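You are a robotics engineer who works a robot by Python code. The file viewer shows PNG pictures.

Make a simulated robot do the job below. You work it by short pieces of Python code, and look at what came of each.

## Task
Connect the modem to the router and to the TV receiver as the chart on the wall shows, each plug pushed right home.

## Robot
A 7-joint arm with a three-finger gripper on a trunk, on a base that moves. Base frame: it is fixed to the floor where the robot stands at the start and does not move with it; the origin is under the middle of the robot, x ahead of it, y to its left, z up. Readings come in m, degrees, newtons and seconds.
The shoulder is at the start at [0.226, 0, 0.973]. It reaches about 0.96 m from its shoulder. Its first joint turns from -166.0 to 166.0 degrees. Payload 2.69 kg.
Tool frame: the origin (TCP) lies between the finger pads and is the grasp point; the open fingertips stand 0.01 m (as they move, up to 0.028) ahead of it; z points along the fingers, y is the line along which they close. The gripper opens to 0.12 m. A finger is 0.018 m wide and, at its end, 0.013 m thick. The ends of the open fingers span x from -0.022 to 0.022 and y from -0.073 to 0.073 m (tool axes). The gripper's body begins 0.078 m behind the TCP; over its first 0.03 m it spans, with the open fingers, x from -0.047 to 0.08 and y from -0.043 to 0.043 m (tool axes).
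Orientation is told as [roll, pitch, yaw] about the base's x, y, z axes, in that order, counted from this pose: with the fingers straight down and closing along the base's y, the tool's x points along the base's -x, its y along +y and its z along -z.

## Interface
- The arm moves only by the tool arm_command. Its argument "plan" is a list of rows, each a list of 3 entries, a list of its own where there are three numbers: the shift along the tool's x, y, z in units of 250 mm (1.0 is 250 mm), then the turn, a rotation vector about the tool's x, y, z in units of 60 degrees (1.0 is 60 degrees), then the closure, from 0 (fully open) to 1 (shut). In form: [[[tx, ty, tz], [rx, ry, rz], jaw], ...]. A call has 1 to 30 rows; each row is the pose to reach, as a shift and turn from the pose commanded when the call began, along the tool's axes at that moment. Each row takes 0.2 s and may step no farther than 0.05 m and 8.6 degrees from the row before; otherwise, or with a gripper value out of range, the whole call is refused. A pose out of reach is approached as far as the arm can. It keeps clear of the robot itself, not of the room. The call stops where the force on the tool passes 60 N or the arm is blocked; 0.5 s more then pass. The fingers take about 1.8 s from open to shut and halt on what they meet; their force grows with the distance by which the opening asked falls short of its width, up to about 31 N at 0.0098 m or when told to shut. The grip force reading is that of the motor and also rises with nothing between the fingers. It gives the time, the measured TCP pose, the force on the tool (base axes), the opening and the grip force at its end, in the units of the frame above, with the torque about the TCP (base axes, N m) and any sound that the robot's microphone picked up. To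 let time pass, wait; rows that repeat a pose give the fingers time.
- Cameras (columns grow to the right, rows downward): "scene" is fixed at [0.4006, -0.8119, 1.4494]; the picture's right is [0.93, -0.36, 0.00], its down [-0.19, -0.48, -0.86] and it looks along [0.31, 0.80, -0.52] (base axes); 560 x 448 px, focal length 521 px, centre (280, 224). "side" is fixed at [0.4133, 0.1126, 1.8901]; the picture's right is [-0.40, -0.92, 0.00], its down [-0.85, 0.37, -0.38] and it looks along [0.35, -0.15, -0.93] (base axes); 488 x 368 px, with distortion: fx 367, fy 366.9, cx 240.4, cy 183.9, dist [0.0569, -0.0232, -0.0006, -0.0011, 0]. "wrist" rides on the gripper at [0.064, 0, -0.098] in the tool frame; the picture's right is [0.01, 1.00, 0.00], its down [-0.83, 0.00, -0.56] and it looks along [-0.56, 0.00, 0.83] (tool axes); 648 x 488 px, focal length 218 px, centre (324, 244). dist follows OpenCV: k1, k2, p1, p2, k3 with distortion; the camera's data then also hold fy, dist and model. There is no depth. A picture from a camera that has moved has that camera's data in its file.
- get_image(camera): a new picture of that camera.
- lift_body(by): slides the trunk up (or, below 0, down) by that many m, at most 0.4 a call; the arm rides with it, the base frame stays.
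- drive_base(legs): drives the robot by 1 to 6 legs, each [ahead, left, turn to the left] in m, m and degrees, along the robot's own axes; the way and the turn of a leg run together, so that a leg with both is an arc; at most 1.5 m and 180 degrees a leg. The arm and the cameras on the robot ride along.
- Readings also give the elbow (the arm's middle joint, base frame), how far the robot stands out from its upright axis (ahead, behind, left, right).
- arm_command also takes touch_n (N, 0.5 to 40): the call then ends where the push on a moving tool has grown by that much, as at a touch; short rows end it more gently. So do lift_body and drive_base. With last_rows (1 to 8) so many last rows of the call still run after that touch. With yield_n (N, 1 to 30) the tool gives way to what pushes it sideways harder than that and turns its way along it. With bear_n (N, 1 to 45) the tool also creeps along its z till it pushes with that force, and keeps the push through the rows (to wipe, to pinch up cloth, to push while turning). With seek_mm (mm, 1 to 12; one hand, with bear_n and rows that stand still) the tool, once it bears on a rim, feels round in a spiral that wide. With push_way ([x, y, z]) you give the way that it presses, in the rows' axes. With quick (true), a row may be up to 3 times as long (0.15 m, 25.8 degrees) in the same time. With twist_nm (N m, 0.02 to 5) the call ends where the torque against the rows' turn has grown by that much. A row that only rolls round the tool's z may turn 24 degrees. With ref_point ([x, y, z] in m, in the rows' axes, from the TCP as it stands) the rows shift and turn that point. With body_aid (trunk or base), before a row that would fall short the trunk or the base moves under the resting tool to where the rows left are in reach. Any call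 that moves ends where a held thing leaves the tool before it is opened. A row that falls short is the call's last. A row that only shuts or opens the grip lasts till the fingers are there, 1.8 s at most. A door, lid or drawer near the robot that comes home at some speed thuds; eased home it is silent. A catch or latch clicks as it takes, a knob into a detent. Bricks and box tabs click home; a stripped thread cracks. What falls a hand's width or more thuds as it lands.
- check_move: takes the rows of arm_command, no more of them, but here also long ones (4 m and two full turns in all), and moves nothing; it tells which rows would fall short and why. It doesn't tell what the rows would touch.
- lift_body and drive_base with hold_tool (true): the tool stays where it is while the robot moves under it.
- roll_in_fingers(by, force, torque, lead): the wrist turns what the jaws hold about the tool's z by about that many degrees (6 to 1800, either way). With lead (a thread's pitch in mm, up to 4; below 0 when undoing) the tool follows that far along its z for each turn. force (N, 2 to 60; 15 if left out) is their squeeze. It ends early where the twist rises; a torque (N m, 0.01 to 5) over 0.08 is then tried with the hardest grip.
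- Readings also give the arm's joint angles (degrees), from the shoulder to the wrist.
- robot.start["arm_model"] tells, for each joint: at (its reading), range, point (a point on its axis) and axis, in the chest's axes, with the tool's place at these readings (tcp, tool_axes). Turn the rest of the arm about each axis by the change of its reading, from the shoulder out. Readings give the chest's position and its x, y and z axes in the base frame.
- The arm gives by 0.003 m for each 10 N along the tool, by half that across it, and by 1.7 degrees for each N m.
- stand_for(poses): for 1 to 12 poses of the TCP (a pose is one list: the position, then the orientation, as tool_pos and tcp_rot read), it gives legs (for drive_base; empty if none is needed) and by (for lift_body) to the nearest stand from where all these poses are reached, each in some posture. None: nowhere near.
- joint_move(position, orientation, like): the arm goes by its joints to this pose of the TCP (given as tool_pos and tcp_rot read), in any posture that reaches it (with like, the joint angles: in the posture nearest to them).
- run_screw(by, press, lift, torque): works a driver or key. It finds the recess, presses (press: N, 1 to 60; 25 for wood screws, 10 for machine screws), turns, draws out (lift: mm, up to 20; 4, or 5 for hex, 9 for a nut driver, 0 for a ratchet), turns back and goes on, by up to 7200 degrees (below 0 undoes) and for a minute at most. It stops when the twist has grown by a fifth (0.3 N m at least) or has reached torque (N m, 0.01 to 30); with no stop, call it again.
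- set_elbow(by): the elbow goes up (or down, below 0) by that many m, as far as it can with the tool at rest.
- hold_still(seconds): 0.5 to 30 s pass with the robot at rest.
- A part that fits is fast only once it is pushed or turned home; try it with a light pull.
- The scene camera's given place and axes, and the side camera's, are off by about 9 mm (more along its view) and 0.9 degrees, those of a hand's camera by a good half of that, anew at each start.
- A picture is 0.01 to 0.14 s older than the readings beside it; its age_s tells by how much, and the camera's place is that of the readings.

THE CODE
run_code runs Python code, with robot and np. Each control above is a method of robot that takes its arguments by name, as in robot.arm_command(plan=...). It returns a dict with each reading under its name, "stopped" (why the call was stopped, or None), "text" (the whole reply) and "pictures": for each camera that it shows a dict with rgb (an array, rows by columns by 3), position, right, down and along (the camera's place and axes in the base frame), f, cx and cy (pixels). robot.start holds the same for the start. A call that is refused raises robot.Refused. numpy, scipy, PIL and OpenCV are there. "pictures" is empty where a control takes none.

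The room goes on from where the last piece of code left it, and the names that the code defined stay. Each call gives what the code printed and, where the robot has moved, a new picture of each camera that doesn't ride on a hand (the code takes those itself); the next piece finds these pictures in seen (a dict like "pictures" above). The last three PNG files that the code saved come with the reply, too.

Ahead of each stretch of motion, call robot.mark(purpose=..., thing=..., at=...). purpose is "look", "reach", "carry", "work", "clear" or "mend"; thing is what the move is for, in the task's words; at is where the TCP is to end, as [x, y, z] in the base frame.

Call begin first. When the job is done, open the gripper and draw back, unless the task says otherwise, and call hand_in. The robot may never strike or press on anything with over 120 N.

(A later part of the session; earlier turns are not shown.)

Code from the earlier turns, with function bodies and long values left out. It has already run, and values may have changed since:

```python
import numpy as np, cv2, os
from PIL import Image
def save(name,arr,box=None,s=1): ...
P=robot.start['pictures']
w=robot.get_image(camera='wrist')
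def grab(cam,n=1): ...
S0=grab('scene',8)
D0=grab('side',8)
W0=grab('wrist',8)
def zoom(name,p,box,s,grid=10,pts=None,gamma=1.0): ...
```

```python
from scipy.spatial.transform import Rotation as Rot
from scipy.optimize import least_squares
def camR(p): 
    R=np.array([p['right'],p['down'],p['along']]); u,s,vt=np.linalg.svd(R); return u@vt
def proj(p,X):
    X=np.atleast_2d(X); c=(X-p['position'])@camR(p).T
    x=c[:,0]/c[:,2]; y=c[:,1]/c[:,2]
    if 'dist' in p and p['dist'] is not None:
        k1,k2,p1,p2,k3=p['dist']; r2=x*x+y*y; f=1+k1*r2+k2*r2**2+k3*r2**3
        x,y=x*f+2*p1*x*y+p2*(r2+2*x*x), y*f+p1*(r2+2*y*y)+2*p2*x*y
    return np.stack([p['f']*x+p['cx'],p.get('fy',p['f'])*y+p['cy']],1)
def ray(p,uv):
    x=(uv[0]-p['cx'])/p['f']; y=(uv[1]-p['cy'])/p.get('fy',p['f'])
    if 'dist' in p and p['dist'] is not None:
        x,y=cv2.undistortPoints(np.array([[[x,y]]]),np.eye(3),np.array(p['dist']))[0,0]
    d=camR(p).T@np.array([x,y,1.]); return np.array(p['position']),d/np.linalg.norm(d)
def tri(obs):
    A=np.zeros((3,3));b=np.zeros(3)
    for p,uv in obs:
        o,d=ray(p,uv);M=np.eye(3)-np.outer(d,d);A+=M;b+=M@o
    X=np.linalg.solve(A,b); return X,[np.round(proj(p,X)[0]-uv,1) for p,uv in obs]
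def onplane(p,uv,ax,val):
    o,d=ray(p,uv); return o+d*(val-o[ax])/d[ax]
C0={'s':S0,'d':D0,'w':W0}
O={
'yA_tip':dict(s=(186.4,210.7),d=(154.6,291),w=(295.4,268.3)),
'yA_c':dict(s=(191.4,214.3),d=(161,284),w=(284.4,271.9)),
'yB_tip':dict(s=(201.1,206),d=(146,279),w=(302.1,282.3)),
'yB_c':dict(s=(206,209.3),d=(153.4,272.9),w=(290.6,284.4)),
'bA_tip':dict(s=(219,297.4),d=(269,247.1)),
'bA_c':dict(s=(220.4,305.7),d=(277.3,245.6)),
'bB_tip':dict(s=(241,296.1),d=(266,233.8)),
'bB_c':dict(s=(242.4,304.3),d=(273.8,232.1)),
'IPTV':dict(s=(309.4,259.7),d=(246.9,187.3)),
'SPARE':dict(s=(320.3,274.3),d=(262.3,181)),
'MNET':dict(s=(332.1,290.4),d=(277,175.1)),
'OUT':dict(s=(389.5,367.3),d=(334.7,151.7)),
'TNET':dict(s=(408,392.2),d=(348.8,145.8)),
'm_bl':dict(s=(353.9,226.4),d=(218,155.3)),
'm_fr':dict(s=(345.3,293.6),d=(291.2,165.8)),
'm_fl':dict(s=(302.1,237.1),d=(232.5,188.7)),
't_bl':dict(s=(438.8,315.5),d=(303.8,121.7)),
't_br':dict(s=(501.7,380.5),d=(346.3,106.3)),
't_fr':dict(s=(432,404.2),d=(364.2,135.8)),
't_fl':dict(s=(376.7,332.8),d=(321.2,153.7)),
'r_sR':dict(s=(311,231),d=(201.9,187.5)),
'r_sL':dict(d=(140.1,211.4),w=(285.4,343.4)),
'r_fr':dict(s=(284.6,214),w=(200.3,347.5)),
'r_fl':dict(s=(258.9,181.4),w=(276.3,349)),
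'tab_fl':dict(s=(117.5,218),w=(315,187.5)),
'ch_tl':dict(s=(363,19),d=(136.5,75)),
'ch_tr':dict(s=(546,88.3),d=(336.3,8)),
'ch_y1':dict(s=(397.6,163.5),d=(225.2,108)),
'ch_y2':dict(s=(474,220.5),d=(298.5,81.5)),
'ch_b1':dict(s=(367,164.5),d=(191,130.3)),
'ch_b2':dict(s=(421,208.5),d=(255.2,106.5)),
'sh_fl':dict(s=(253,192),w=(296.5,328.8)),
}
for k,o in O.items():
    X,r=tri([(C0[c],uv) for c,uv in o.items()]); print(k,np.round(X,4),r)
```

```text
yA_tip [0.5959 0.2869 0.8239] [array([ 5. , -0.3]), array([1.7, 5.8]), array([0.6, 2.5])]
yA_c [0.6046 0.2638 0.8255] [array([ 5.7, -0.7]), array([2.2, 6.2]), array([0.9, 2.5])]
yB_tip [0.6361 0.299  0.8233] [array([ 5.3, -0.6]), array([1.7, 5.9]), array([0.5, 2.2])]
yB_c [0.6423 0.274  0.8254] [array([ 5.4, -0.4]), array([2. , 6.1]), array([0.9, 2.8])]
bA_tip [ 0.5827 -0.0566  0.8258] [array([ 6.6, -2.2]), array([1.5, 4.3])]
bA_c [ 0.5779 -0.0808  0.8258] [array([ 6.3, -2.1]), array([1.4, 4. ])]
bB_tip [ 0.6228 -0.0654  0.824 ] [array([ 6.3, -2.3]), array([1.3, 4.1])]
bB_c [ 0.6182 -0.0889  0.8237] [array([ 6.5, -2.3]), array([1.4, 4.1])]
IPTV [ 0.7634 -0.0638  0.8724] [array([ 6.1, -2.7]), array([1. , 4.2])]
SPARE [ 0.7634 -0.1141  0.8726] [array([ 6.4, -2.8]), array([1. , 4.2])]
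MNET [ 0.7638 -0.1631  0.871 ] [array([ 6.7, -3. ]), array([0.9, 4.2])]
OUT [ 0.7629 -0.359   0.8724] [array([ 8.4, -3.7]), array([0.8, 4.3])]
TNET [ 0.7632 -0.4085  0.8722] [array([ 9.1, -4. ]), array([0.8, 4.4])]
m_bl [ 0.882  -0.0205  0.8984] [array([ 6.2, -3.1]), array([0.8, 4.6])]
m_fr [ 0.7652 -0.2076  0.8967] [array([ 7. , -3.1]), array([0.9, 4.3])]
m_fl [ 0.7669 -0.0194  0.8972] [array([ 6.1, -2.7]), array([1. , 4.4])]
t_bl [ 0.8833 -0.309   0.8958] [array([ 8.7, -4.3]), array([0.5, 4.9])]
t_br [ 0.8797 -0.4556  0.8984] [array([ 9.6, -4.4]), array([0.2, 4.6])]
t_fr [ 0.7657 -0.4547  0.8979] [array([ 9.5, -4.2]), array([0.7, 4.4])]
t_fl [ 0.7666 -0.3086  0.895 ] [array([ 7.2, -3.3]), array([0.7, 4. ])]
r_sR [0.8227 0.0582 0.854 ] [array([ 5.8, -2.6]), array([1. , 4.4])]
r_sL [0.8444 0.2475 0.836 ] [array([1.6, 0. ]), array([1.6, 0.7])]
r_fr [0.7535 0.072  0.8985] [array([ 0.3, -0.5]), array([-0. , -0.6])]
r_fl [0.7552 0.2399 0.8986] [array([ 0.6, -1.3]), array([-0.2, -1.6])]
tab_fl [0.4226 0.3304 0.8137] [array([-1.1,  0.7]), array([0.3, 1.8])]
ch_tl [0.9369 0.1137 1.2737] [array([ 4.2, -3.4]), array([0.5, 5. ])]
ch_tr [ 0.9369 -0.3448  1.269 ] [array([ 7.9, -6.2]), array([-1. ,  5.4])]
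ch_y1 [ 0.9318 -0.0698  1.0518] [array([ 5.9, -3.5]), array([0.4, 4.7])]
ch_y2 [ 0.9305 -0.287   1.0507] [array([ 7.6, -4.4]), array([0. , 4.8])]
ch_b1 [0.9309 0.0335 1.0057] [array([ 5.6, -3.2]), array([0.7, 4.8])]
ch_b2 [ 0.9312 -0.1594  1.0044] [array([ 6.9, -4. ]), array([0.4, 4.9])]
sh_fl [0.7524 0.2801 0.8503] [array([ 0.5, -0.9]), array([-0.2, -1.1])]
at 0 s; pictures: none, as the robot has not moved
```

```python
def adj(p,x):
    q=dict(p); R=camR(p); Rn=Rot.from_rotvec(x[3:]).as_matrix()@R
    q['position']=np.array(p['position'])+R.T@x[:3]; q['right'],q['down'],q['along']=Rn; return q
names=list(O)
X0=np.array([tri([(C0[c],uv) for c,uv in O[k].items()])[0] for k in names])
def res(v):
    cs={c:adj(C0[c],v[6*i:6*i+6]) for i,c in enumerate('sdw')}
    X=dict(zip(names,v[18:].reshape(-1,3))); r=[]
    for k in names:
        for c,uv in O[k].items(): r+=list((proj(cs[c],X[k])[0]-uv)/0.6)
    for i,s in enumerate([1,1,0.55]):
        r+=list(v[6*i:6*i+3]/(np.array([.005,.005,.008])*s))+list(v[6*i+3:6*i+6]/(np.radians(.6)*s))
    def same(ks,ax,sg):
        a=np.array([X[k][ax] for k in ks]); return list((a-a.mean())/sg)
    r+=same(['yA_c','yB_c','bA_c','bB_c'],2,.001)+same(['IPTV','SPARE','MNET','OUT','TNET'],2,.0007)
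    r+=same(['m_bl','m_fr','m_fl','t_bl','t_br','t_fr','t_fl','r_fr','r_fl'],2,.0015)
    r+=same(['ch_tl','ch_tr'],2,.001)+same(['ch_tl','ch_tr','ch_y1','ch_y2','ch_b1','ch_b2'],0,.002)
    r+=same(['r_sR','r_sL'],2,.001)
    return np.array(r)
sol=least_squares(res,np.r_[np.zeros(18),X0.ravel()],loss='soft_l1')
v=sol.x
print(np.round(v[:18].reshape(3,6)*[1e3,1e3,1e3,57.3,57.3,57.3],2), sol.cost)
CA={c:adj(C0[c],v[6*i:6*i+6]) for i,c in enumerate('sdw')}
XA=dict(zip(names,v[18:].reshape(-1,3)))
for k in names: print(k,np.round(XA[k],4),[np.round(proj(CA[c],XA[k])[0]-uv,1).tolist() for c,uv in O[k].items()])
for n,uv in dict(GUEST=(221.3,336.5),WAN=(240.3,336.5),LAN=(259.5,336.8)).items(): print(n,onplane(CA['w'],uv,2,XA['IPTV'][2]))
# top view
def topview(p,z,x0=0.38,x1=0.95,y0=-0.58,y1=0.38,res=0.0007):
    ys=np.arange(y1,y0,-res); xs=np.arange(x1,x0,-res)
    Y,X=np.meshgrid(ys,xs); uv=proj(p,np.stack([X.ravel(),Y.ravel(),np.full(X.size,z)],1)).astype(np.float32)-0.5
    im=cv2.remap(p['rgb'],uv[:,0].reshape(X.shape),uv[:,1].reshape(X.shape),cv2.INTER_CUBIC)
    im=np.ascontiguousarray(im)
    for y in np.arange(-0.6,0.6,0.05):
        u=int((y1-y)/res); cv2.line(im,(u,0),(u,10),(255,0,0)); cv2.putText(im,'%.2f'%y,(u-15,22),0,0.4,(255,0,0))
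    for x in np.arange(0.3,1.0,0.05):
        u=int((x1-x)/res); cv2.line(im,(0,u),(10,u),(255,0,0)); cv2.putText(im,'%.2f'%x,(12,u+4),0,0.4,(255,0,0))
    return im
Image.fromarray(topview(CA['s'],XA['bB_c'][2]-0.004)).save('a.png')
Image.fromarray(topview(CA['d'],XA['bB_c'][2]-0.004)).save('b.png')
```

```text
[[-2.280e+00 -4.390e+00 -5.620e+00  2.300e-01 -5.200e-01  8.000e-01]
 [ 6.430e+00  1.520e+00  1.000e-02  8.800e-01  5.000e-02  4.900e-01]
 [ 6.700e-01  6.600e-01  1.084e+01  7.000e-02 -1.000e-02  1.600e-01]] 19.58410285848986
yA_tip [0.5917 0.2875 0.8199] [[0.1, -0.2], [-0.2, -0.1], [-0.2, -0.3]]
yA_c [0.6009 0.2646 0.8207] [[0.9, -0.2], [0.2, 0.3], [0.0, -0.3]]
yB_tip [0.6316 0.2995 0.8193] [[0.3, -0.3], [-0.0, 0.1], [-0.1, -0.3]]
yB_c [0.6379 0.2749 0.8208] [[0.3, 0.2], [0.2, 0.5], [0.2, 0.1]]
bA_tip [ 0.5775 -0.0578  0.8205] [[-0.0, 0.0], [-0.0, -0.0]]
bA_c [ 0.5731 -0.0821  0.8206] [[-0.2, 0.1], [-0.1, -0.4]]
bB_tip [ 0.618  -0.0665  0.8189] [[-0.2, 0.0], [-0.1, -0.3]]
bB_c [ 0.6132 -0.0908  0.8202] [[-0.2, -0.3], [0.3, -0.3]]
IPTV [ 0.759  -0.0646  0.8685] [[-0.1, 0.1], [-0.1, -0.2]]
SPARE [ 0.7592 -0.1148  0.8685] [[-0.1, 0.1], [-0.1, -0.1]]
MNET [ 0.7593 -0.1645  0.8683] [[-0.1, -0.2], [0.2, -0.2]]
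OUT [ 0.7596 -0.3597  0.8685] [[0.1, 0.0], [-0.1, 0.3]]
TNET [ 0.7598 -0.4094  0.8685] [[0.2, -0.1], [0.1, 0.5]]
m_bl [ 0.8777 -0.0207  0.8941] [[0.0, 0.2], [-0.1, 0.0]]
m_fr [ 0.761  -0.2085  0.8937] [[-0.0, 0.0], [-0.0, -0.0]]
m_fl [ 0.7619 -0.0202  0.8935] [[0.0, -0.1], [0.1, 0.0]]
t_bl [ 0.879  -0.3097  0.8933] [[0.2, -0.2], [0.2, 0.6]]
t_br [ 0.878  -0.4559  0.8946] [[0.0, 0.2], [-0.4, 0.1]]
t_fr [ 0.7628 -0.4555  0.8941] [[0.1, 0.0], [-0.1, 0.5]]
t_fl [ 0.763  -0.3099  0.8931] [[-0.2, -0.1], [0.1, -0.5]]
r_sR [0.8184 0.0583 0.8485] [[-0.1, 0.2], [-0.2, -0.2]]
r_sL [0.8173 0.2512 0.8481] [[0.3, 0.2], [0.1, 0.3]]
r_fr [0.7615 0.0747 0.8934] [[-0.2, 0.3], [0.1, 0.6]]
r_fl [0.7626 0.2421 0.8934] [[0.1, -0.6], [-0.1, -0.3]]
tab_fl [0.4275 0.3305 0.806 ] [[-2.0, 0.5], [0.1, 0.8]]
ch_tl [0.9294 0.1124 1.2723] [[-0.1, 0.3], [0.1, 0.2]]
ch_tr [ 0.9299 -0.345   1.2709] [[-0.2, -0.2], [0.5, -0.2]]
ch_y1 [ 0.9266 -0.0703  1.0504] [[-0.0, 0.1], [-0.1, -0.2]]
ch_y2 [ 0.9263 -0.2871  1.0501] [[0.0, 0.1], [-0.2, -0.1]]
ch_b1 [0.926  0.0332 1.0029] [[0.1, 0.1], [-0.2, -0.1]]
ch_b2 [ 0.9265 -0.1597  1.0027] [[0.2, -0.0], [-0.1, 0.2]]
sh_fl [0.7605 0.282  0.8441] [[0.1, -0.2], [-0.0, -0.2]]
GUEST [0.75627536 0.11249526 0.86847916]
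WAN [0.75596919 0.15606771 0.86847916]
LAN [0.75681974 0.19991791 0.86847916]
at 0 s; pictures: a.png, b.png
```

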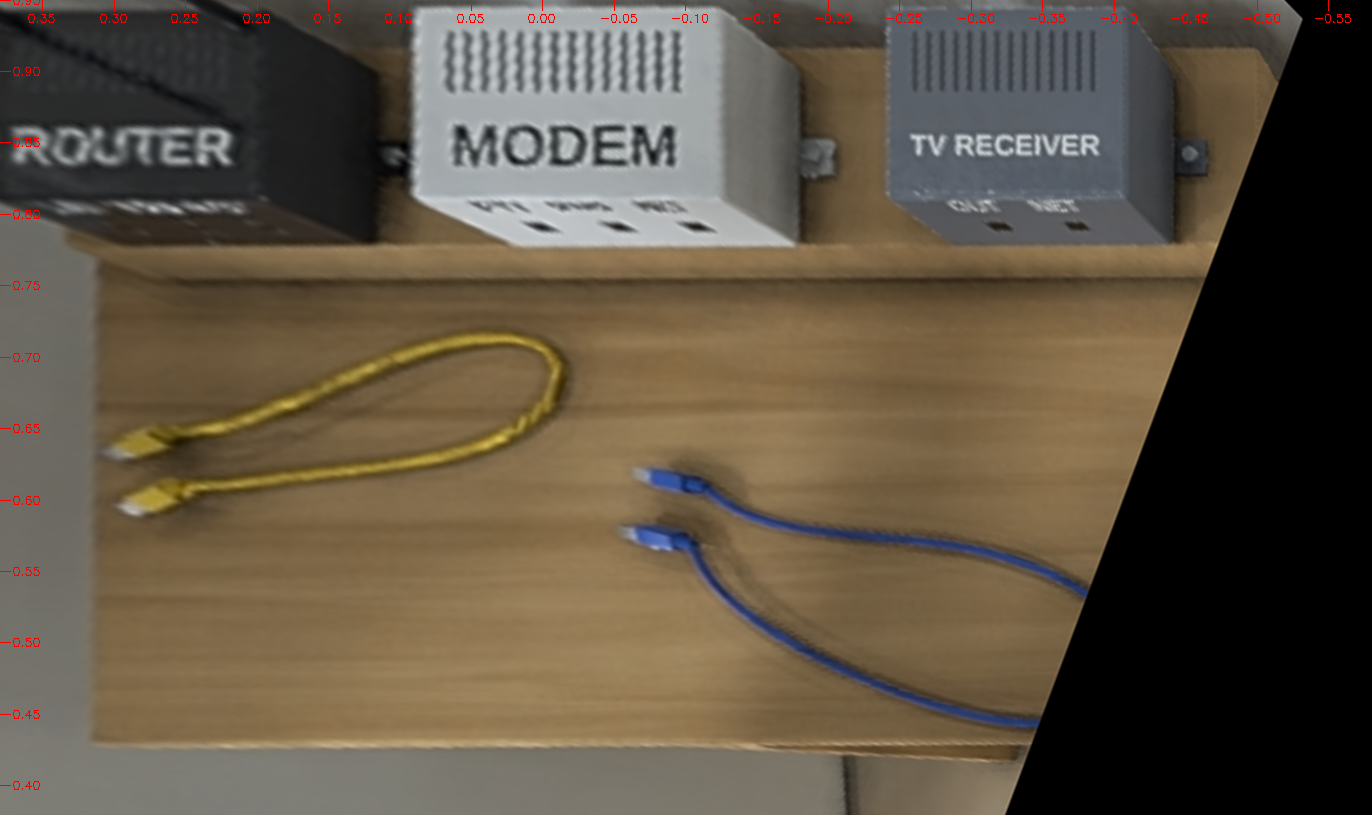

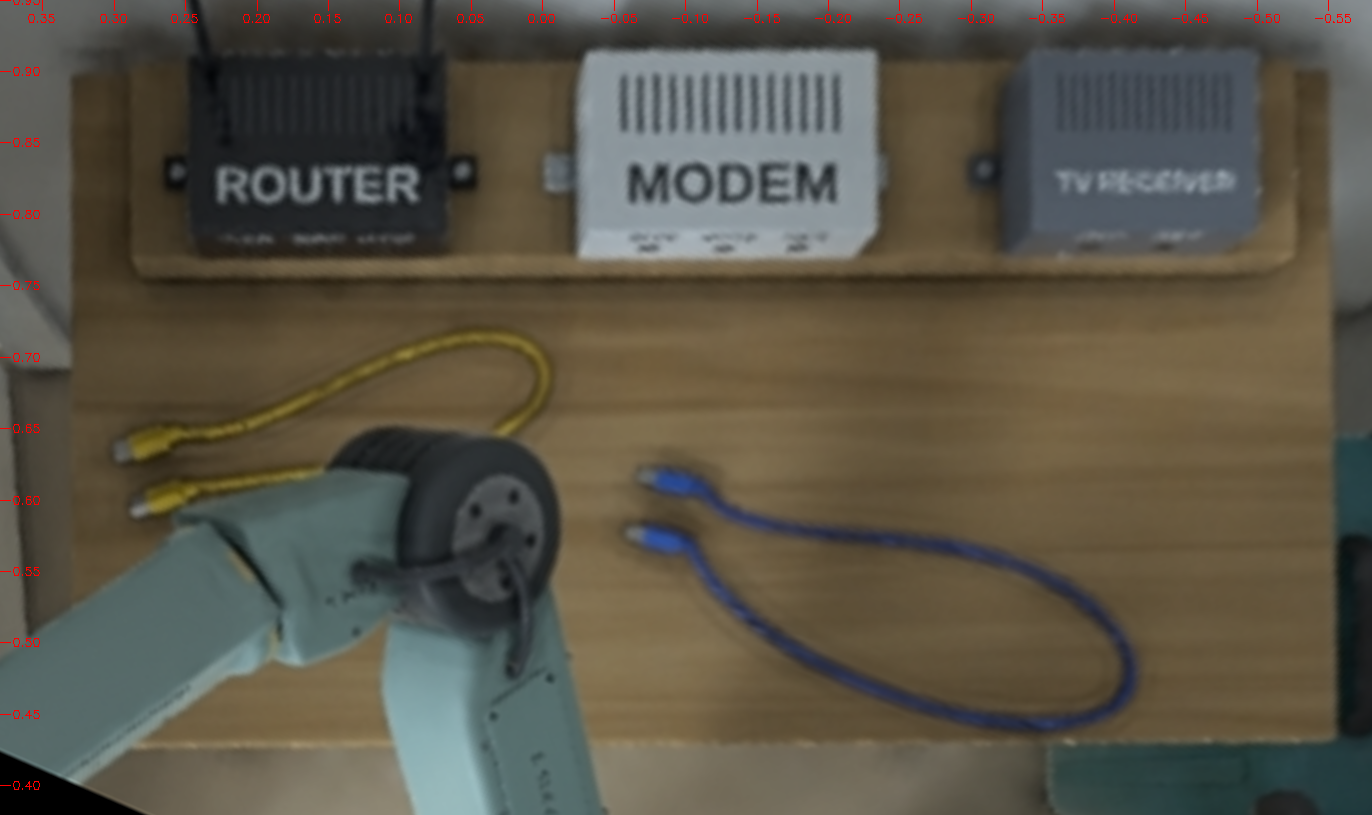

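```python
from scipy.spatial.transform import Slerp
from scipy.interpolate import CubicSpline, PchipInterpolator
R0=np.diag([-1.,1,-1])
def Rof(rpy): return Rot.from_euler('xyz',rpy,degrees=True).as_matrix()@R0
def rpyof(R): return Rot.from_matrix(R@R0.T).as_euler('xyz',degrees=True)
class St: pass
st=St(); st.p=np.array([0.3590,0.3451,1.0756]); st.R=Rof([0,0,0]); st.jaw=0.0; st.log=[]
def rows_of(poses,p0=None,Rr=None):
    p0=st.p if p0 is None else p0; Rr=st.R if Rr is None else Rr
    out=[]
    for p,R,j in poses:
        out.append([(Rr.T@(p-p0)/0.25).tolist(),(Rot.from_matrix(Rr.T@R).as_rotvec(degrees=True)/60).tolist(),float(j)])
    return out
def path(wps,vmax=0.035,wmax=6.5,nmin=2,jaw_by=1.0,ease=True):
    # wps: list of (pos, rpy, jaw) ; smooth curve through them from the commanded pose
    Ps=[st.p]+[np.array(w[0],float) for w in wps]; Es=[rpyof(st.R)]+[np.array(w[1],float) for w in wps]
    Js=[st.jaw]+[w[2] for w in wps]
    d=[max(np.linalg.norm(Ps[i+1]-Ps[i])/vmax,np.linalg.norm(Es[i+1]-Es[i])/wmax,1e-3) for i in range(len(wps))]
    t=np.r_[0,np.cumsum(d)]
    f=PchipInterpolator(t,np.c_[np.array(Ps),np.array(Es),np.array(Js)])
    T=t[-1]; n=max(nmin,int(np.ceil(T))+(2 if ease and T>2 else 0))
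    while True:
        w=np.ones(n)
        if ease and n>=4: w[0]=w[-1]=0.35; w[1]=w[-2]=0.75
        s=np.cumsum(w)/w.sum()*T
        V=f(s); Vp=np.vstack([f(0),V])
        if np.linalg.norm(np.diff(Vp[:,:3],axis=0),axis=1).max()<0.047 and np.linalg.norm(np.diff(Vp[:,3:6],axis=0),axis=1).max()<8.2: break
        n+=1
    return [(x[:3],Rof(x[3:6]),float(np.clip(x[6],0,1))) for x in V]
def brief(r):
    for k in ['stopped','clock','tool_pos','tcp_rot','ft_force','moment','grip_width','grip_force','joint angles','elbow']:
        print(k,r.get(k),end='; ')
    print()
def run(poses,show=True,**kw):
    r=robot.arm_command(plan=rows_of(poses),**kw)
    st.p,st.R,st.jaw=poses[-1][0].copy(),poses[-1][1].copy(),poses[-1][2]
    st.last=r; st.log.append({k:v for k,v in r.items() if k!='pictures'})
    if show: print(r['text']); print('cmd',np.round(st.p,4),np.round(rpyof(st.R),2))
    return r
ps=path([((0.50,0.08,1.02),(0,0,35),0.5),((0.612,-0.105,0.93),(0,0,79),0.72)])
print(len(ps))
print(robot.check_move(plan=rows_of(ps))['text'])
seq=[((0.612,-0.105,0.93),(0,0,79)),((0.612,-0.10,0.835),(0,0,79)),((0.70,-0.165,0.89),(0,0,0)),((0.735,-0.165,0.885),(0,0,0)),((0.573,-0.09,0.835),(0,0,79)),((0.735,0.156,0.885),(0,0,0)),((0.64,0.265,0.835),(0,0,105))]
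print(robot.check_move(plan=rows_of([(np.array(p),Rof(e),0.7) for p,e in seq]))['text'])
print(robot.stand_for(poses=[list(p)+list(e) for p,e in seq]+[[0.735,-0.41,0.885,0,0,0],[0.60,0.255,0.835,0,0,110]])['text'])
```

```text
18
would fall short: row 15, 16, 17, 18 (row 15: joint 6, 7 at its end (1 is at the shoulder); short by 0.03 m and 6.0 degrees; another posture of the arm reaches the last pose; with body_aid the robot looks for a place from which the rows are in reach)
would fall short: row 1, 2, 3, 5, 6, 7 (row 1: joint 6, 7 at its end (1 is at the shoulder); short by 0.111 m and 16.0 degrees; another posture of the arm reaches the last pose; with body_aid the robot looks for a place from which the rows are in reach)
legs: [[0.075, 0.0, 0.0]]
by: 0.0
at 0 s; pictures: scene, side
```

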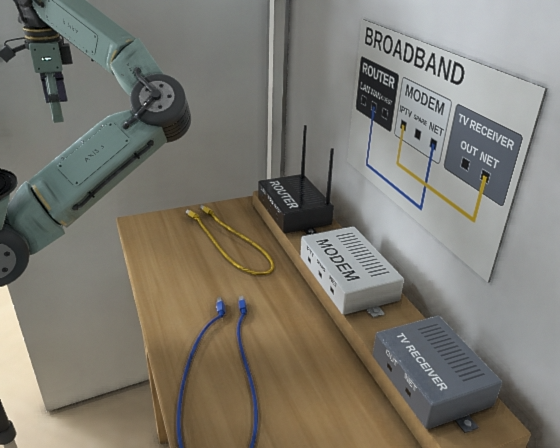

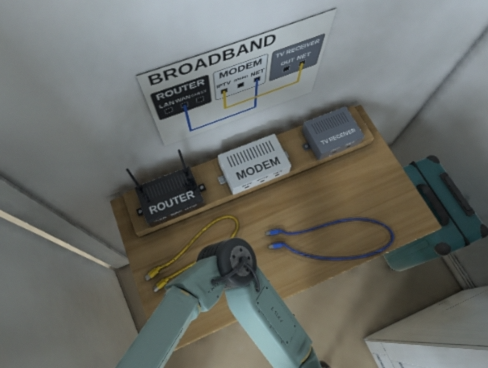

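```python
AM=robot.start['arm_model']
qa=np.array(AM['at']); lim=np.array(AM['range']); PT=np.array(AM['point']); AX=np.array(AM['axis']); AX/=np.linalg.norm(AX,axis=1)[:,None]
TCP0=np.array(AM['tcp']); TA=np.array(AM['tool_axes']).T
def rodr(a,t):
    K=np.array([[0,-a[2],a[1]],[a[2],0,-a[0]],[-a[1],a[0],0]]); return np.eye(3)+np.sin(t)*K+(1-np.cos(t))*K@K
def fk(q,chest=np.array([0.1261,0,0.9732]),full=False):
    R=np.eye(3);t=np.zeros(3);pts=[];axs=[]
    for i in range(7):
        pts.append(R@PT[i]+t+chest); axs.append(R@AX[i])
        Ri=rodr(AX[i],np.radians(q[i]-qa[i])); ti=PT[i]-Ri@PT[i]
        t=R@ti+t; R=R@Ri
    p=R@TCP0+t+chest; Rt=R@TA
    return (p,Rt,np.array(pts),np.array(axs)) if full else (p,Rt)
p,R,pts,axs=fk(np.zeros(7),full=True); print(np.round(p,3),np.round(R,2)); print(np.round(pts,3)); print(np.round(axs,2))
def ik(p,R,q0,chest=np.array([0.1261,0,0.9732]),iters=60,qref=None):
    q=np.array(q0,float)
    for it in range(iters):
        pp,RR,pts,axs=fk(q,chest,True)
        e=np.r_[p-pp,0.3*Rot.from_matrix(R@RR.T).as_rotvec()]
        if np.linalg.norm(e)<2e-4: return q,True
        J=np.vstack([np.cross(axs,pp-pts).T,0.3*axs.T])
        for k in range(3):
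            dq=J.T@np.linalg.solve(J@J.T+1e-4*np.eye(6),e)
            bad=((q<=lim[:,0]+1e-6)&(dq<0))|((q>=lim[:,1]-1e-6)&(dq>0))
            if not bad.any(): break
            J[:,bad]=0
        m=np.abs(dq).max(); 
        if m>0.35: dq*=0.35/m
        q=np.clip(q+np.degrees(dq),lim[:,0],lim[:,1])
    return q,False
rng=np.random.default_rng(0)
def allik(p,e,chest,n=60):
    out=[]
    for i in range(n):
        q,ok=ik(np.array(p),Rof(e),rng.uniform(lim[:,0],lim[:,1])*0.9,chest)
        if ok: out.append(q)
    return out
for dx in (0,0.075):
    ch=np.array([0.1261+dx,0,0.9732])
    for p,e in [((0.612,-0.10,0.835),(0,0,79)),((0.735,-0.41,0.885),(0,0,0))]:
        qs=allik(p,e,ch); print(dx,p,len(qs))
        for q in sorted(qs,key=lambda q:-np.minimum(q-lim[:,0],lim[:,1]-q).min())[:8]:
            print('  ',np.round(q),np.round(fk(q,ch,True)[2][3],2))
```

```text
[0.226 0.    0.018] [[-1. -0.  0.]
 [-0.  1. -0.]
 [-0. -0. -1.]]
[[ 0.226  0.     1.073]
 [ 0.226  0.     0.973]
 [ 0.226  0.     0.865]
 [ 0.261  0.     0.613]
 [ 0.226  0.     0.498]
 [ 0.226 -0.     0.253]
 [ 0.226  0.     0.183]]
[[ 0.  0. -1.]
 [-0. -1.  0.]
 [ 0.  0. -1.]
 [-0. -1. -0.]
 [ 0. -0. -1.]
 [ 0. -1.  0.]
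 [ 0. -0. -1.]]
0 (0.612, -0.1, 0.835) 26
   [ -47.   98.   78.  122. -103.  -96. -155.] [0.49 0.24 1.03]
   [-50. 113.  87. 122.  68.  80.  30.] [0.47 0.23 1.12]
   [-50. 115.  87. 122.  68.  79.  30.] [0.46 0.23 1.12]
   [-45.  87.  73. 122.  83. 106.  23.] [0.51 0.23 0.97]
   [-50. 117.  88. 122.  66.  77.  31.] [0.46 0.22 1.13]
   [-44.  85.  71. 122.  84. 109.  23.] [0.51 0.23 0.95]
   [  73.   85.  -71.  122.   96. -109.  -30.] [ 0.36 -0.33  0.95]
   [-44.  85.  71. 122.  84. 109.  23.] [0.51 0.23 0.95]
0 (0.735, -0.41, 0.885) 25
   [  10.  104.   90.   56. -102.  -98.  -67.] [ 0.56 -0.1   1.06]
   [  10.  104.   88.   56. -100.  -99.  -67.] [ 0.56 -0.1   1.06]
   [ 12. 113. 108.  56.  61.  89. 116.] [ 0.55 -0.1   1.11]
   [ 11.  97.  76.  56.  92. 106. 113.] [ 0.57 -0.1   1.02]
   [  12.  115.  111.   56. -122.  -88.  -63.] [ 0.54 -0.1   1.11]
   [  65.  117. -115.   56.  -54.   87.  164.] [ 0.4  -0.28  1.12]
   [  12.   95.   71.   56.  -83. -108.  -67.] [ 0.57 -0.11  1.01]
   [  66.   94.  -71.   56.   82. -108.  -11.] [ 0.4  -0.31  1.01]
0.075 (0.612, -0.1, 0.835) 30
   [-51.  98.  75. 135.  74.  94.  15.] [0.55 0.25 1.03]
   [-53. 106.  78. 135.  71.  87.  18.] [0.54 0.25 1.08]
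   [ -53.  105.   78.  135. -109.  -88. -163.] [0.54 0.25 1.07]
   [ -52.  103.   77.  135. -108.  -90. -163.] [0.54 0.25 1.06]
   [-47.  85.  70. 135.  79. 107.  12.] [0.57 0.24 0.96]
   [ 91. 119. -83. 135. 116. -75. -37.] [ 0.33 -0.31  1.15]
   [  82.   83.  -69.  135.  100. -110.  -25.] [ 0.39 -0.35  0.94]
   [ -46.   84.   69.  135. -101. -109. -168.] [0.57 0.24 0.95]
0.075 (0.735, -0.41, 0.885) 22
   [ 82. 104. -85.  75. 102. -98.  -6.] [ 0.38 -0.34  1.06]
   [   5.  103.   85.   75. -102.  -98.  -81.] [ 0.65 -0.06  1.06]
   [  5. 108.  91.  75.  73.  94. 100.] [ 0.64 -0.06  1.08]
   [  5. 109.  92.  75.  71.  93. 100.] [ 0.64 -0.06  1.09]
   [   5.  111.   95.   75. -112.  -91.  -79.] [ 0.63 -0.06  1.1 ]
   [   5.  112.   96.   75. -113.  -90.  -79.] [ 0.63 -0.06  1.1 ]
   [  6.  98.  77.  75.  86. 104.  98.] [ 0.65 -0.07  1.03]
   [   6.  116.  102.   75. -118.  -87.  -77.] [ 0.62 -0.07  1.13]
at 0 s; pictures: none, as the robot has not moved
```

```python
poses={'bB':[0.612,-0.10,0.835,0,0,79],'bA':[0.573,-0.09,0.835,0,0,79],'MNET':[0.737,-0.165,0.885,0,0,0],'WAN':[0.737,0.156,0.885,0,0,0],'IPTV':[0.737,-0.065,0.885,0,0,0],'TNET':[0.737,-0.41,0.885,0,0,0],'TNETup':[0.70,-0.41,0.96,0,0,0],'yB':[0.64,0.265,0.835,0,0,105],'yA':[0.60,0.255,0.835,0,0,110],'yAup':[0.60,0.255,0.96,0,0,110],'bBup':[0.612,-0.105,0.95,0,0,79]}
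ch=np.array([0.1261,0,0.9732])
for k,p in poses.items():
    r=robot.stand_for(poses=[p])
    qs=[q for q in allik(p[:3],p[3:],ch,50) if q[2]>0]
    b=sorted(qs,key=lambda q:-np.minimum(q-lim[:,0],lim[:,1]-q)[:6].min())
    q=b[0].copy()
    if q[5]<0: q[4]=(q[4]+360)%360-180; q[5]*=-1; q[6]=(q[6]+360)%360-180
    print(k,r['text'].replace('\n',' '),np.round(q),np.round(fk(q,ch,True)[2][3],2))
for uv in [(365,57),(362,222)]: print('door',onplane(CA['w'],uv,2,0))
for uv in [(140,55),(10,56)]: print('cab',onplane(CA['w'],uv,2,0))
q1,ok=ik(np.array([0.60,-0.10,0.96]),Rof([0,0,79]),[-50,115,87,122,68,79,30]); print(ok,np.round(q1))
for s in np.linspace(0,1,11):
    q=qa+(q1-qa)*s; p,R,pts,_=fk(q,ch,True); print(np.round(p,3),np.round(rpyof(R)),np.round(pts[3],2),np.round(pts[5],2))
```

```text
bB legs: [] by: 0.0 [-50. 117.  89. 122.  66.  77.  31.] [0.46 0.22 1.14]
bA legs: [] by: 0.0 [-51.  96.  76. 129.  76.  97.  21.] [0.48 0.26 1.02]
MNET legs: [] by: 0.0 [-29. 104.  82.  91.  76.  98. 116.] [0.55 0.14 1.06]
WAN legs: [] by: 0.0 [-64. 103.  81.  91.  77.  99. 151.] [0.41 0.3  1.06]
IPTV legs: [] by: 0.0 [-43. 108.  85.  96.  71.  93. 126.] [0.5  0.21 1.09]
TNET legs: [[0.15, 0.0, 0.0]] by: 0.0 [ 11. 105.  92.  55.  77.  97. 114.] [ 0.56 -0.1   1.07]
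TNETup legs: [[0.15, 0.0, 0.0]] by: 0.0 [ 10. 110.  86.  58.  74. 104. 110.] [ 0.55 -0.09  1.1 ]
yB legs: [] by: 0.0 [-86. 113.  94. 104.  68.  81.  60.] [0.29 0.33 1.11]
yA legs: [] by: 0.0 [-91. 101.  82. 112.  77.  93.  49.] [0.25 0.35 1.04]
yAup legs: [] by: 0.0 [-92. 116.  76. 103.  61.  96.  54.] [0.25 0.32 1.14]
bBup legs: [] by: 0.0 [-46. 107.  67. 114.  65. 103.  27.] [0.49 0.22 1.09]
door [0.15857835 0.5116108  0.        ]
door [0.91894837 0.57875514 0.        ]
cab [ 0.1590051  -0.40605744  0.        ]
cab [ 0.16597028 -0.93824484  0.        ]
True [-53. 122.  73. 115.  54.  90.  34.]
[0.358 0.345 1.076] [0. 0. 0.] [0.54 0.08 1.14] [0.36 0.34 1.31]
[0.268 0.307 1.138] [6. 9. 8.] [0.53 0.1  1.15] [0.31 0.29 1.37]
[0.2   0.235 1.19 ] [10. 17. 17.] [0.52 0.11 1.16] [0.28 0.21 1.41]
[0.163 0.139 1.227] [13. 23. 28.] [0.5  0.13 1.17] [0.27 0.13 1.44]
[0.162 0.034 1.243] [15. 26. 39.] [0.49 0.14 1.17] [0.28 0.05 1.45]
[ 0.198 -0.066  1.237] [14. 28. 50.] [0.49 0.15 1.18] [ 0.31 -0.02  1.44]
[ 0.264 -0.145  1.209] [12. 26. 59.] [0.48 0.16 1.18] [ 0.36 -0.08  1.42]
[ 0.35  -0.191  1.162] [ 9. 23. 66.] [0.47 0.18 1.18] [ 0.42 -0.12  1.38]
[ 0.444 -0.199  1.1  ] [ 5. 17. 72.] [0.46 0.19 1.18] [ 0.48 -0.14  1.32]
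[ 0.531 -0.167  1.031] [ 2.  9. 76.] [0.44 0.2  1.18] [ 0.55 -0.13  1.26]
[ 0.6  -0.1   0.96] [-0.  0. 79.] [0.43 0.22 1.17] [ 0.6 -0.1  1.2]
at 0 s; pictures: scene, side
```

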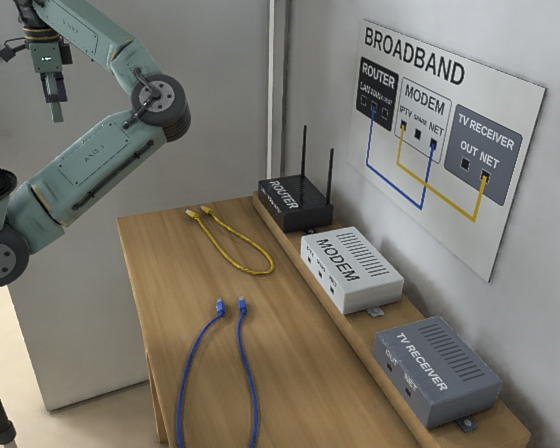

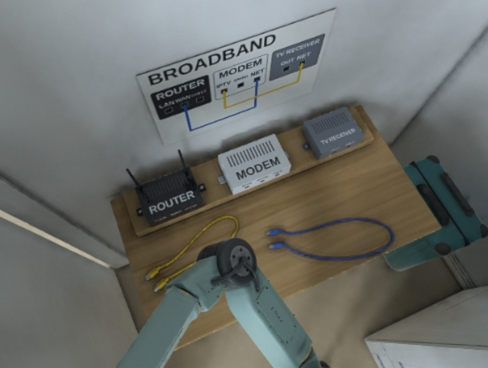

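```python
for p in [(0.737,-0.41,0.885),(0.745,-0.415,0.885),(0.70,-0.41,0.95),(0.737,-0.41,0.95)]:
    print(p,robot.check_move(plan=rows_of([(np.array(p),Rof([0,0,0]),0.7)]))['text'])
    print(robot.stand_for(poses=[list(p)+[0,0,0]])['text'])
print(robot.stand_for(poses=list(poses.values()))['text'])
for dx in (0,0.04,0.075):
  c2=ch+[dx,0,0]; print(dx)
  for k,p in poses.items():
    out=[]
    for q2 in (90,100,110,120):
        q0=np.array([-40,q2,85,100,70,90,100.]); q0[6]=110-p[5]
        q,ok=ik(np.array(p[:3]),Rof(p[3:]),q0,c2); 
        if ok: out.append(np.round(q).astype(int).tolist())
    print('  ',k,out[::3])
```

```text
(0.737, -0.41, 0.885) would fall short: row 1 (row 1: joint 7 at its end (1 is at the shoulder); short by 0.093 m and 0.0 degrees; another posture of the arm reaches the last pose; with body_aid the robot looks for a place from which the rows are in reach)
legs: [[0.15, 0.0, 0.0]]
by: 0.0
(0.745, -0.415, 0.885) would fall short: row 1 (row 1: joint 6, 7 at its end (1 is at the shoulder); short by 0.097 m and 1.0 degrees; another posture of the arm reaches the last pose; with body_aid the robot looks for a place from which the rows are in reach)
legs: [[0.15, 0.0, 0.0]]
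by: 0.0
(0.7, -0.41, 0.95) would fall short: row 1 (row 1: joint 6, 7 at its end (1 is at the shoulder); short by 0.086 m and 0.0 degrees; another posture of the arm reaches the last pose; with body_aid the robot looks for a place from which the rows are in reach)
legs: [[0.15, 0.0, 0.0]]
by: 0.0
(0.737, -0.41, 0.95) would fall short: row 1 (row 1: joint 6, 7 at its end (1 is at the shoulder); short by 0.101 m and 0.0 degrees; another posture of the arm reaches the last pose; with body_aid the robot looks for a place from which the rows are in reach)
legs: [[0.15, 0.0, 0.0]]
by: 0.0
legs: [[0.075, 0.0, 0.0], [0.0, 0.0, -15.0]]
by: 0.0
0
   bB [[-48, 101, 80, 122, 76, 92, 26], [-49, 112, 86, 122, 69, 82, 29]]
   bA [[-52, 101, 78, 129, 74, 92, 22], [-54, 112, 83, 129, 68, 81, 26]]
   MNET [[-29, 104, 82, 91, 76, 98, 116], [-30, 112, 90, 91, 68, 90, 119]]
   WAN [[-63, 99, 78, 91, 80, 102, 150], [-65, 108, 86, 91, 72, 94, 152]]
   IPTV [[-42, 103, 80, 96, 76, 99, 124], [-43, 111, 87, 96, 69, 90, 127]]
   TNET [[11, 104, 90, 55, 78, 98, 114], [11, 109, 99, 55, 70, 94, 115]]
   TNETup [[10, 111, 87, 58, 74, 103, 110], [10, 115, 96, 58, 66, 99, 111]]
   yB [[-84, 94, 79, 104, 84, 100, 55], [-86, 103, 86, 104, 77, 91, 56]]
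   yA [[-90, 93, 77, 112, 82, 100, 47], [-92, 102, 84, 112, 76, 91, 49]]
   yAup [[-86, 100, 64, 103, 74, 112, 48], [-90, 108, 71, 103, 67, 104, 51]]
   bBup [[-47, 109, 68, 114, 64, 101, 28], [-50, 119, 74, 114, 57, 92, 33]]
0.04
   bB [[-50, 101, 79, 129, 74, 92, 21], [-52, 113, 83, 129, 68, 81, 24]]
   bA [[-54, 101, 76, 136, 72, 91, 17], [-57, 113, 80, 136, 67, 80, 21]]
   MNET [[-32, 104, 80, 99, 74, 97, 111], [-33, 113, 88, 99, 67, 88, 114]]
   WAN [[-69, 99, 76, 100, 78, 102, 147], [-71, 108, 83, 100, 71, 93, 149]]
   IPTV [[-46, 103, 78, 104, 74, 98, 119], [-48, 112, 85, 104, 67, 89, 122]]
   TNET [[7, 105, 89, 66, 76, 97, 106], [7, 111, 97, 66, 68, 92, 108]]
   TNETup [[7, 112, 85, 68, 71, 102, 102], [7, 117, 94, 68, 63, 97, 104]]
   yB [[-90, 93, 78, 110, 83, 101, 54], [-92, 102, 84, 110, 77, 92, 56]]
   yA [[-96, 92, 76, 118, 81, 101, 47], [-98, 101, 81, 118, 76, 92, 49]]
   yAup [[-91, 98, 62, 109, 72, 113, 46], [-95, 106, 67, 109, 66, 105, 50]]
   bBup [[-49, 109, 65, 120, 61, 100, 23], [-54, 119, 70, 120, 55, 91, 29]]
0.075
   bB [[-52, 102, 77, 135, 72, 91, 16], [-54, 113, 81, 135, 67, 80, 21]]
   bA [[-55, 102, 74, 142, 70, 90, 13], [-58, 114, 77, 142, 65, 79, 18]]
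   MNET [[-35, 105, 79, 106, 73, 96, 106], [-36, 114, 86, 106, 66, 87, 109]]
   WAN [[-74, 99, 74, 107, 77, 102, 145], [-76, 108, 81, 107, 70, 93, 147]]
   IPTV [[-49, 103, 77, 111, 73, 97, 115], [-51, 113, 83, 111, 66, 88, 119]]
   TNET [[5, 106, 88, 74, 75, 96, 100], [5, 112, 96, 74, 67, 90, 102]]
   TNETup [[5, 112, 84, 75, 70, 101, 96], [5, 119, 92, 75, 62, 95, 99]]
   yB [[-96, 92, 76, 116, 82, 101, 54], [-97, 101, 82, 116, 76, 92, 55]]
   yA [[-101, 91, 75, 123, 81, 102, 47], [-103, 100, 80, 123, 76, 93, 49]]
   yAup [[-96, 97, 59, 114, 70, 115, 46], [-100, 105, 64, 114, 65, 107, 49]]
   bBup [[-51, 109, 62, 126, 58, 100, 18], [-56, 120, 66, 126, 52, 90, 25]]
at 0 s; pictures: scene, side
```

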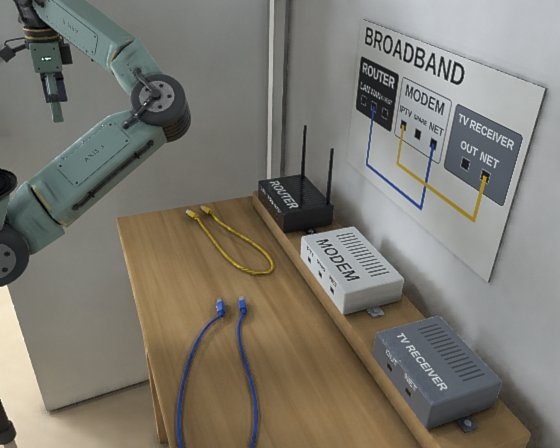

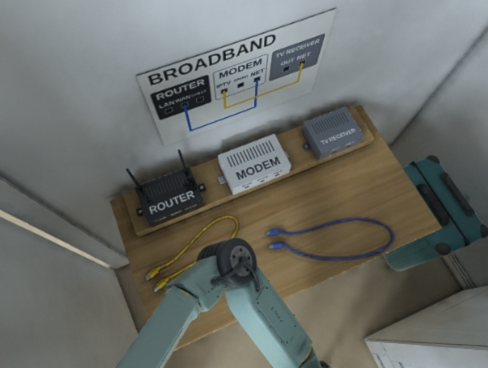

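```python
tgt=[0.610,-0.105,0.945]
robot.mark(purpose='reach',thing='blue cable, first plug',at=[0.612,-0.10,0.84])
try:
    r=robot.joint_move(position=tgt,orientation=[0,0,79],like=[-48,112,72,115,63,97,29])
    print(r['text'])
    st.p=np.array(tgt); st.R=Rof([0,0,79]); st.last=r
    W1=grab('wrist',6); W1['r']=r
    print({a:b for a,b in W1.items() if a not in('rgb','r')})
    save('a.png',W1['rgb'],s=2)
except robot.Refused as e: print('refused',e)
```

```text
refused it found no way there; nothing moved
at 0 s; pictures: scene, side
```

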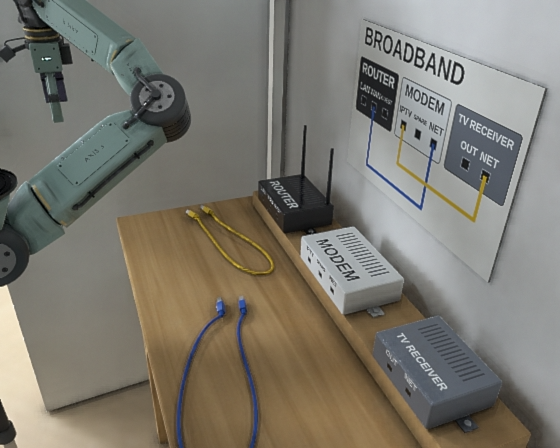

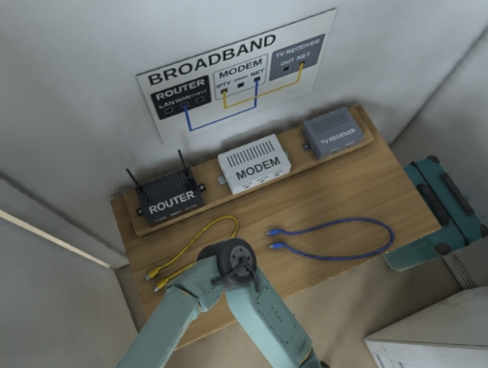

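```python
from scipy.optimize import minimize
q1,ok=ik(np.array(tgt),Rof([0,0,79]),[-48,112,72,115,63,97,29]); print(ok,np.round(q1))
def seg(qs,qe,n=10): return [fk(qs+(qe-qs)*s,ch,True) for s in np.linspace(0,1,n+1)]
def cost(qm,show=False):
    c=0
    for a,b in ((qa,qm),(qm,q1)):
        S=seg(a,b); P_=np.array([s[0] for s in S])
        c+=np.linalg.norm(np.diff(P_,axis=0),axis=1).sum()+0.0007*np.abs(a-b).max()
        c+=0.1*sum(Rot.from_matrix(S[i][1].T@S[i+1][1]).magnitude() for i in range(10))
        for s in S:
            c+=5*max(0,1.03-s[2][3][2])+5*max(0,s[2][5][0]-0.70)+5*max(0,s[0][0]-0.68)
            if show: print(np.round(s[0],3),np.round(rpyof(s[1])),np.round(s[2][3],2),np.round(s[2][5],2))
    c+=0.05*np.maximum(0,lim[:,0]+5-qm).sum()+0.05*np.maximum(0,qm-lim[:,1]+5).sum()
    return c
o=minimize(cost,(qa+q1)/2,method='Powell',options=dict(maxiter=6,xtol=0.1,ftol=1e-3))
qm=o.x; print(np.round(qm),o.fun,cost((qa+q1)/2)); cost(qm,True)
```

```text
True [-48. 112.  71. 115.  62.  97.  29.]
[-45.  94.  12. 142.  12. 110.   5.] 1.136485378801428 1.346320347433821
[0.358 0.345 1.076] [0. 0. 0.] [0.54 0.08 1.14] [0.36 0.34 1.31]
[0.301 0.319 1.091] [1. 5. 6.] [0.54 0.1  1.13] [0.32 0.32 1.33]
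[0.255 0.281 1.105] [ 2. 10. 13.] [0.53 0.11 1.12] [0.3  0.28 1.34]
[0.223 0.236 1.115] [ 3. 13. 19.] [0.53 0.13 1.11] [0.28 0.24 1.34]
[0.205 0.187 1.12 ] [ 3. 16. 25.] [0.53 0.15 1.1 ] [0.27 0.2  1.35]
[0.199 0.138 1.12 ] [ 3. 17. 30.] [0.52 0.17 1.09] [0.27 0.16 1.34]
[0.205 0.092 1.113] [ 3. 18. 35.] [0.52 0.18 1.08] [0.27 0.12 1.34]
[0.219 0.052 1.1  ] [ 2. 18. 40.] [0.51 0.2  1.07] [0.28 0.09 1.32]
[0.238 0.018 1.081] [ 2. 17. 43.] [0.5  0.21 1.06] [0.29 0.06 1.31]
[ 0.261 -0.007  1.057] [ 2. 16. 46.] [0.5  0.23 1.04] [0.31 0.03 1.28]
[ 0.285 -0.025  1.029] [ 1. 14. 48.] [0.49 0.25 1.03] [0.33 0.01 1.26]
[ 0.285 -0.025  1.029] [ 1. 14. 48.] [0.49 0.25 1.03] [0.33 0.01 1.26]
[ 0.304 -0.047  1.038] [ 2. 15. 50.] [0.49 0.24 1.04] [ 0.35 -0.01  1.27]
[ 0.328 -0.07   1.043] [ 3. 16. 53.] [0.48 0.24 1.05] [ 0.38 -0.03  1.27]
[ 0.355 -0.09   1.043] [ 4. 16. 56.] [0.48 0.24 1.06] [ 0.4  -0.05  1.27]
[ 0.385 -0.109  1.039] [ 4. 15. 59.] [0.48 0.24 1.07] [ 0.43 -0.06  1.27]
[ 0.418 -0.123  1.031] [ 4. 14. 62.] [0.48 0.23 1.08] [ 0.46 -0.08  1.26]
[ 0.454 -0.133  1.019] [ 4. 13. 66.] [0.48 0.23 1.09] [ 0.49 -0.09  1.25]
[ 0.492 -0.137  1.003] [ 4. 10. 69.] [0.48 0.23 1.1 ] [ 0.52 -0.1   1.23]
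[ 0.531 -0.134  0.985] [ 3.  8. 73.] [0.48 0.23 1.1 ] [ 0.55 -0.11  1.22]
[ 0.571 -0.123  0.965] [ 1.  4. 76.] [0.47 0.23 1.11] [ 0.58 -0.11  1.2 ]
[ 0.61  -0.105  0.945] [-0.  0. 79.] [0.47 0.22 1.12] [ 0.61 -0.1   1.18]
at 0 s; pictures: none, as the robot has not moved
```

```python
def dseg(p,a,b):
    t=np.clip((p-a)@(b-a)/((b-a)@(b-a)),0,1); return np.linalg.norm(p-a-t*(b-a))
def cost(qm,show=False):
    c=0
    for a,b in ((qa,qm),(qm,q1)):
        S=seg(a,b); P_=np.array([s[0] for s in S])
        c+=np.linalg.norm(np.diff(P_,axis=0),axis=1).sum()+0.0007*np.abs(a-b).max()
        c+=0.1*sum(Rot.from_matrix(S[i][1].T@S[i+1][1]).magnitude() for i in range(10))
        for s in S:
            d1=dseg(s[0],np.array([0.226,0,0.85]),np.array([0.226,0,1.12])); d2=dseg(s[0],s[2][1],s[2][3]); dv=dseg(s[0],P_[0],P_[-1])
            c+=5*max(0,1.0-s[2][3][2])+5*max(0,s[2][5][0]-0.70)+5*max(0,s[0][0]-0.68)+5*max(0,0.22-d1)+5*max(0,0.19-d2)+5*max(0,dv-0.15)
            if show: print(np.round(s[0],3),np.round(rpyof(s[1])),np.round(s[2][3],2),np.round(s[2][5],2),round(d1,2),round(d2,2),round(dv,2))
    c+=0.05*np.maximum(0,lim[:,0]+5-qm).sum()+0.05*np.maximum(0,qm-lim[:,1]+5).sum()
    return c
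best=None
for q0 in ([-25,95,0,70,0,108,-10],[-30,100,30,85,20,108,10],[-20,100,-10,80,-10,108,-20]):
    o=minimize(cost,np.array(q0,float),method='Nelder-Mead',options=dict(maxfev=700,initial_simplex=np.vstack([q0,q0+np.diag([10,-8,15,-10,15,-5,15])])))
    print(np.round(o.x),o.fun)
    if best is None or o.fun<best.fun: best=o
qm=best.x; cost(qm,True)
```

```text
[-32.  89.  11.  89.  11. 110.   7.] 1.3673364126111685
[-23.  89.  18.  87.  13. 110.  14.] 1.3807395701046343
[-28.  89.   5.  93.  -2. 110.  -3.] 1.3476571439047567
[0.358 0.345 1.076] [0. 0. 0.] [0.54 0.08 1.14] [0.36 0.34 1.31] 0.37 0.3 0.0
[0.327 0.335 1.102] [2. 8. 1.] [0.54 0.09 1.13] [0.36 0.33 1.34] 0.35 0.3 0.04
[0.302 0.319 1.131] [ 4. 16.  3.] [0.54 0.1  1.12] [0.37 0.31 1.36] 0.33 0.29 0.07
[0.285 0.296 1.159] [ 5. 24.  6.] [0.55 0.11 1.1 ] [0.38 0.29 1.37] 0.3 0.29 0.09
[0.275 0.269 1.188] [ 6. 32.  9.] [0.55 0.12 1.09] [0.4  0.26 1.39] 0.28 0.28 0.1
[0.273 0.238 1.215] [ 7. 39. 12.] [0.55 0.13 1.08] [0.42 0.24 1.4 ] 0.26 0.28 0.11
[0.28  0.204 1.238] [ 8. 46. 16.] [0.55 0.13 1.06] [0.45 0.22 1.4 ] 0.24 0.28 0.11
[0.295 0.168 1.257] [ 9. 53. 22.] [0.55 0.14 1.05] [0.48 0.2  1.4 ] 0.23 0.28 0.09
[0.318 0.132 1.27 ] [12. 58. 28.] [0.55 0.15 1.03] [0.51 0.18 1.39] 0.22 0.28 0.07
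[0.348 0.097 1.276] [15. 63. 36.] [0.55 0.16 1.02] [0.55 0.17 1.38] 0.22 0.28 0.04
[0.383 0.063 1.274] [21. 67. 46.] [0.55 0.17 1.  ] [0.58 0.15 1.36] 0.23 0.29 0.0
[0.383 0.063 1.274] [21. 67. 46.] [0.55 0.17 1.  ] [0.58 0.15 1.36] 0.23 0.29 0.0
[0.389 0.006 1.269] [24. 62. 56.] [0.54 0.17 1.01] [0.57 0.11 1.37] 0.22 0.29 0.05
[ 0.402 -0.046  1.253] [24. 57. 63.] [0.53 0.18 1.03] [0.57 0.07 1.37] 0.23 0.29 0.09
[ 0.42  -0.091  1.227] [22. 51. 68.] [0.53 0.19 1.04] [0.57 0.03 1.37] 0.24 0.29 0.12
[ 0.443 -0.126  1.194] [19. 44. 71.] [0.52 0.19 1.05] [ 0.57 -0.    1.35] 0.26 0.29 0.14
[ 0.47  -0.151  1.156] [16. 38. 73.] [0.51 0.2  1.07] [ 0.57 -0.04  1.33] 0.29 0.3 0.14
[ 0.499 -0.164  1.113] [12. 31. 75.] [0.51 0.2  1.08] [ 0.58 -0.06  1.31] 0.32 0.31 0.13
[ 0.529 -0.166  1.069] [ 8. 23. 77.] [0.5  0.21 1.09] [ 0.58 -0.08  1.28] 0.35 0.32 0.11
[ 0.559 -0.156  1.026] [ 5. 16. 78.] [0.49 0.21 1.1 ] [ 0.59 -0.1   1.25] 0.37 0.33 0.08
[ 0.586 -0.135  0.984] [ 2.  8. 79.] [0.48 0.22 1.11] [ 0.6  -0.1   1.22] 0.38 0.34 0.05
[ 0.61  -0.105  0.945] [-0.  0. 79.] [0.47 0.22 1.12] [ 0.61 -0.1   1.18] 0.4 0.35 0.0
at 0 s; pictures: none, as the robot has not moved
```

```python
pm,Rm=fk(qm,ch)
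robot.mark(purpose='reach',thing='blue cable, first plug',at=[0.612,-0.10,0.84])
try:
    r=robot.joint_move(position=pm.tolist(),orientation=rpyof(Rm).tolist(),like=qm.tolist())
    brief(r); st.p=pm; st.R=Rm
    if not r['stopped']:
        r=robot.joint_move(position=tgt,orientation=[0,0,79],like=q1.tolist())
        print(r['text'])
        st.p=np.array(tgt); st.R=Rof([0,0,79]); st.last=r
        W1=grab('wrist',6); W1['r']=r
        print({a:b for a,b in W1.items() if a not in('rgb','r')})
        save('a.png',W1['rgb'],s=2)
except robot.Refused as e: print('refused',e)
```

```text
refused it found no way there; nothing moved
at 0 s; pictures: scene, side
```

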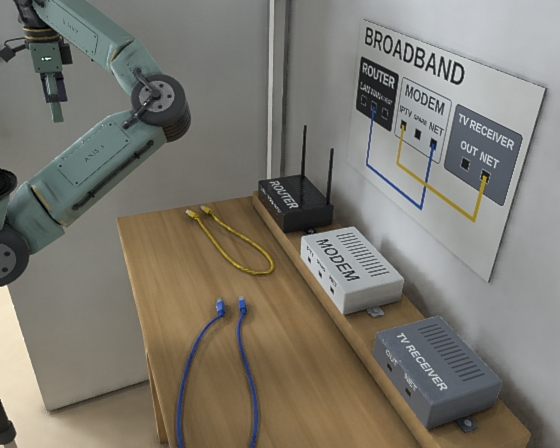

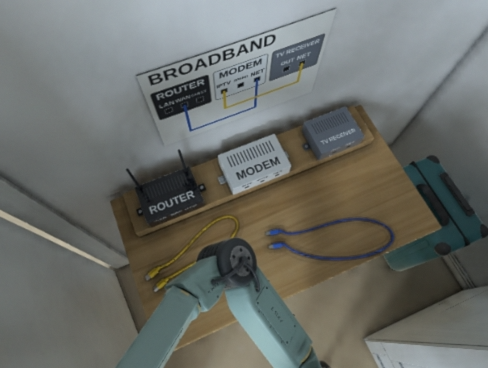

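```python
def arc(qm,n1=8,n2=9):
    return [(s[0],s[1],0.5) for s in seg(qa,qm,n1)[1:]+seg(qm,q1,n2)[1:]]
tail=[(np.array(p),Rof(e),0.7) for p,e in [((0.612,-0.10,0.835),(0,0,79)),((0.70,-0.165,0.89),(0,0,0)),((0.737,-0.165,0.885),(0,0,0)),((0.573,-0.09,0.835),(0,0,79)),((0.737,0.156,0.885),(0,0,0))]]
print(robot.check_move(plan=rows_of([(pm,Rm,0.5)]))['text'])
print(robot.check_move(plan=rows_of(arc(qm)))['text'])
try: print(robot.check_move(plan=rows_of(arc(qm)+tail))['text'])
except robot.Refused as e: print(e)
print(robot.check_move(plan=rows_of(arc(qm))).keys())
```

```text
would fall short: row 1 (row 1: joint 2, 6 at its end (1 is at the shoulder); short by 0.182 m and 39.0 degrees; another posture of the arm reaches the last pose; with body_aid the robot looks for a place from which the rows are in reach)
every row is in reach
every row is in reach
dict_keys(['stopped', 'text', 'every row is in reach', 'pictures'])
at 0 s; pictures: scene, side
```

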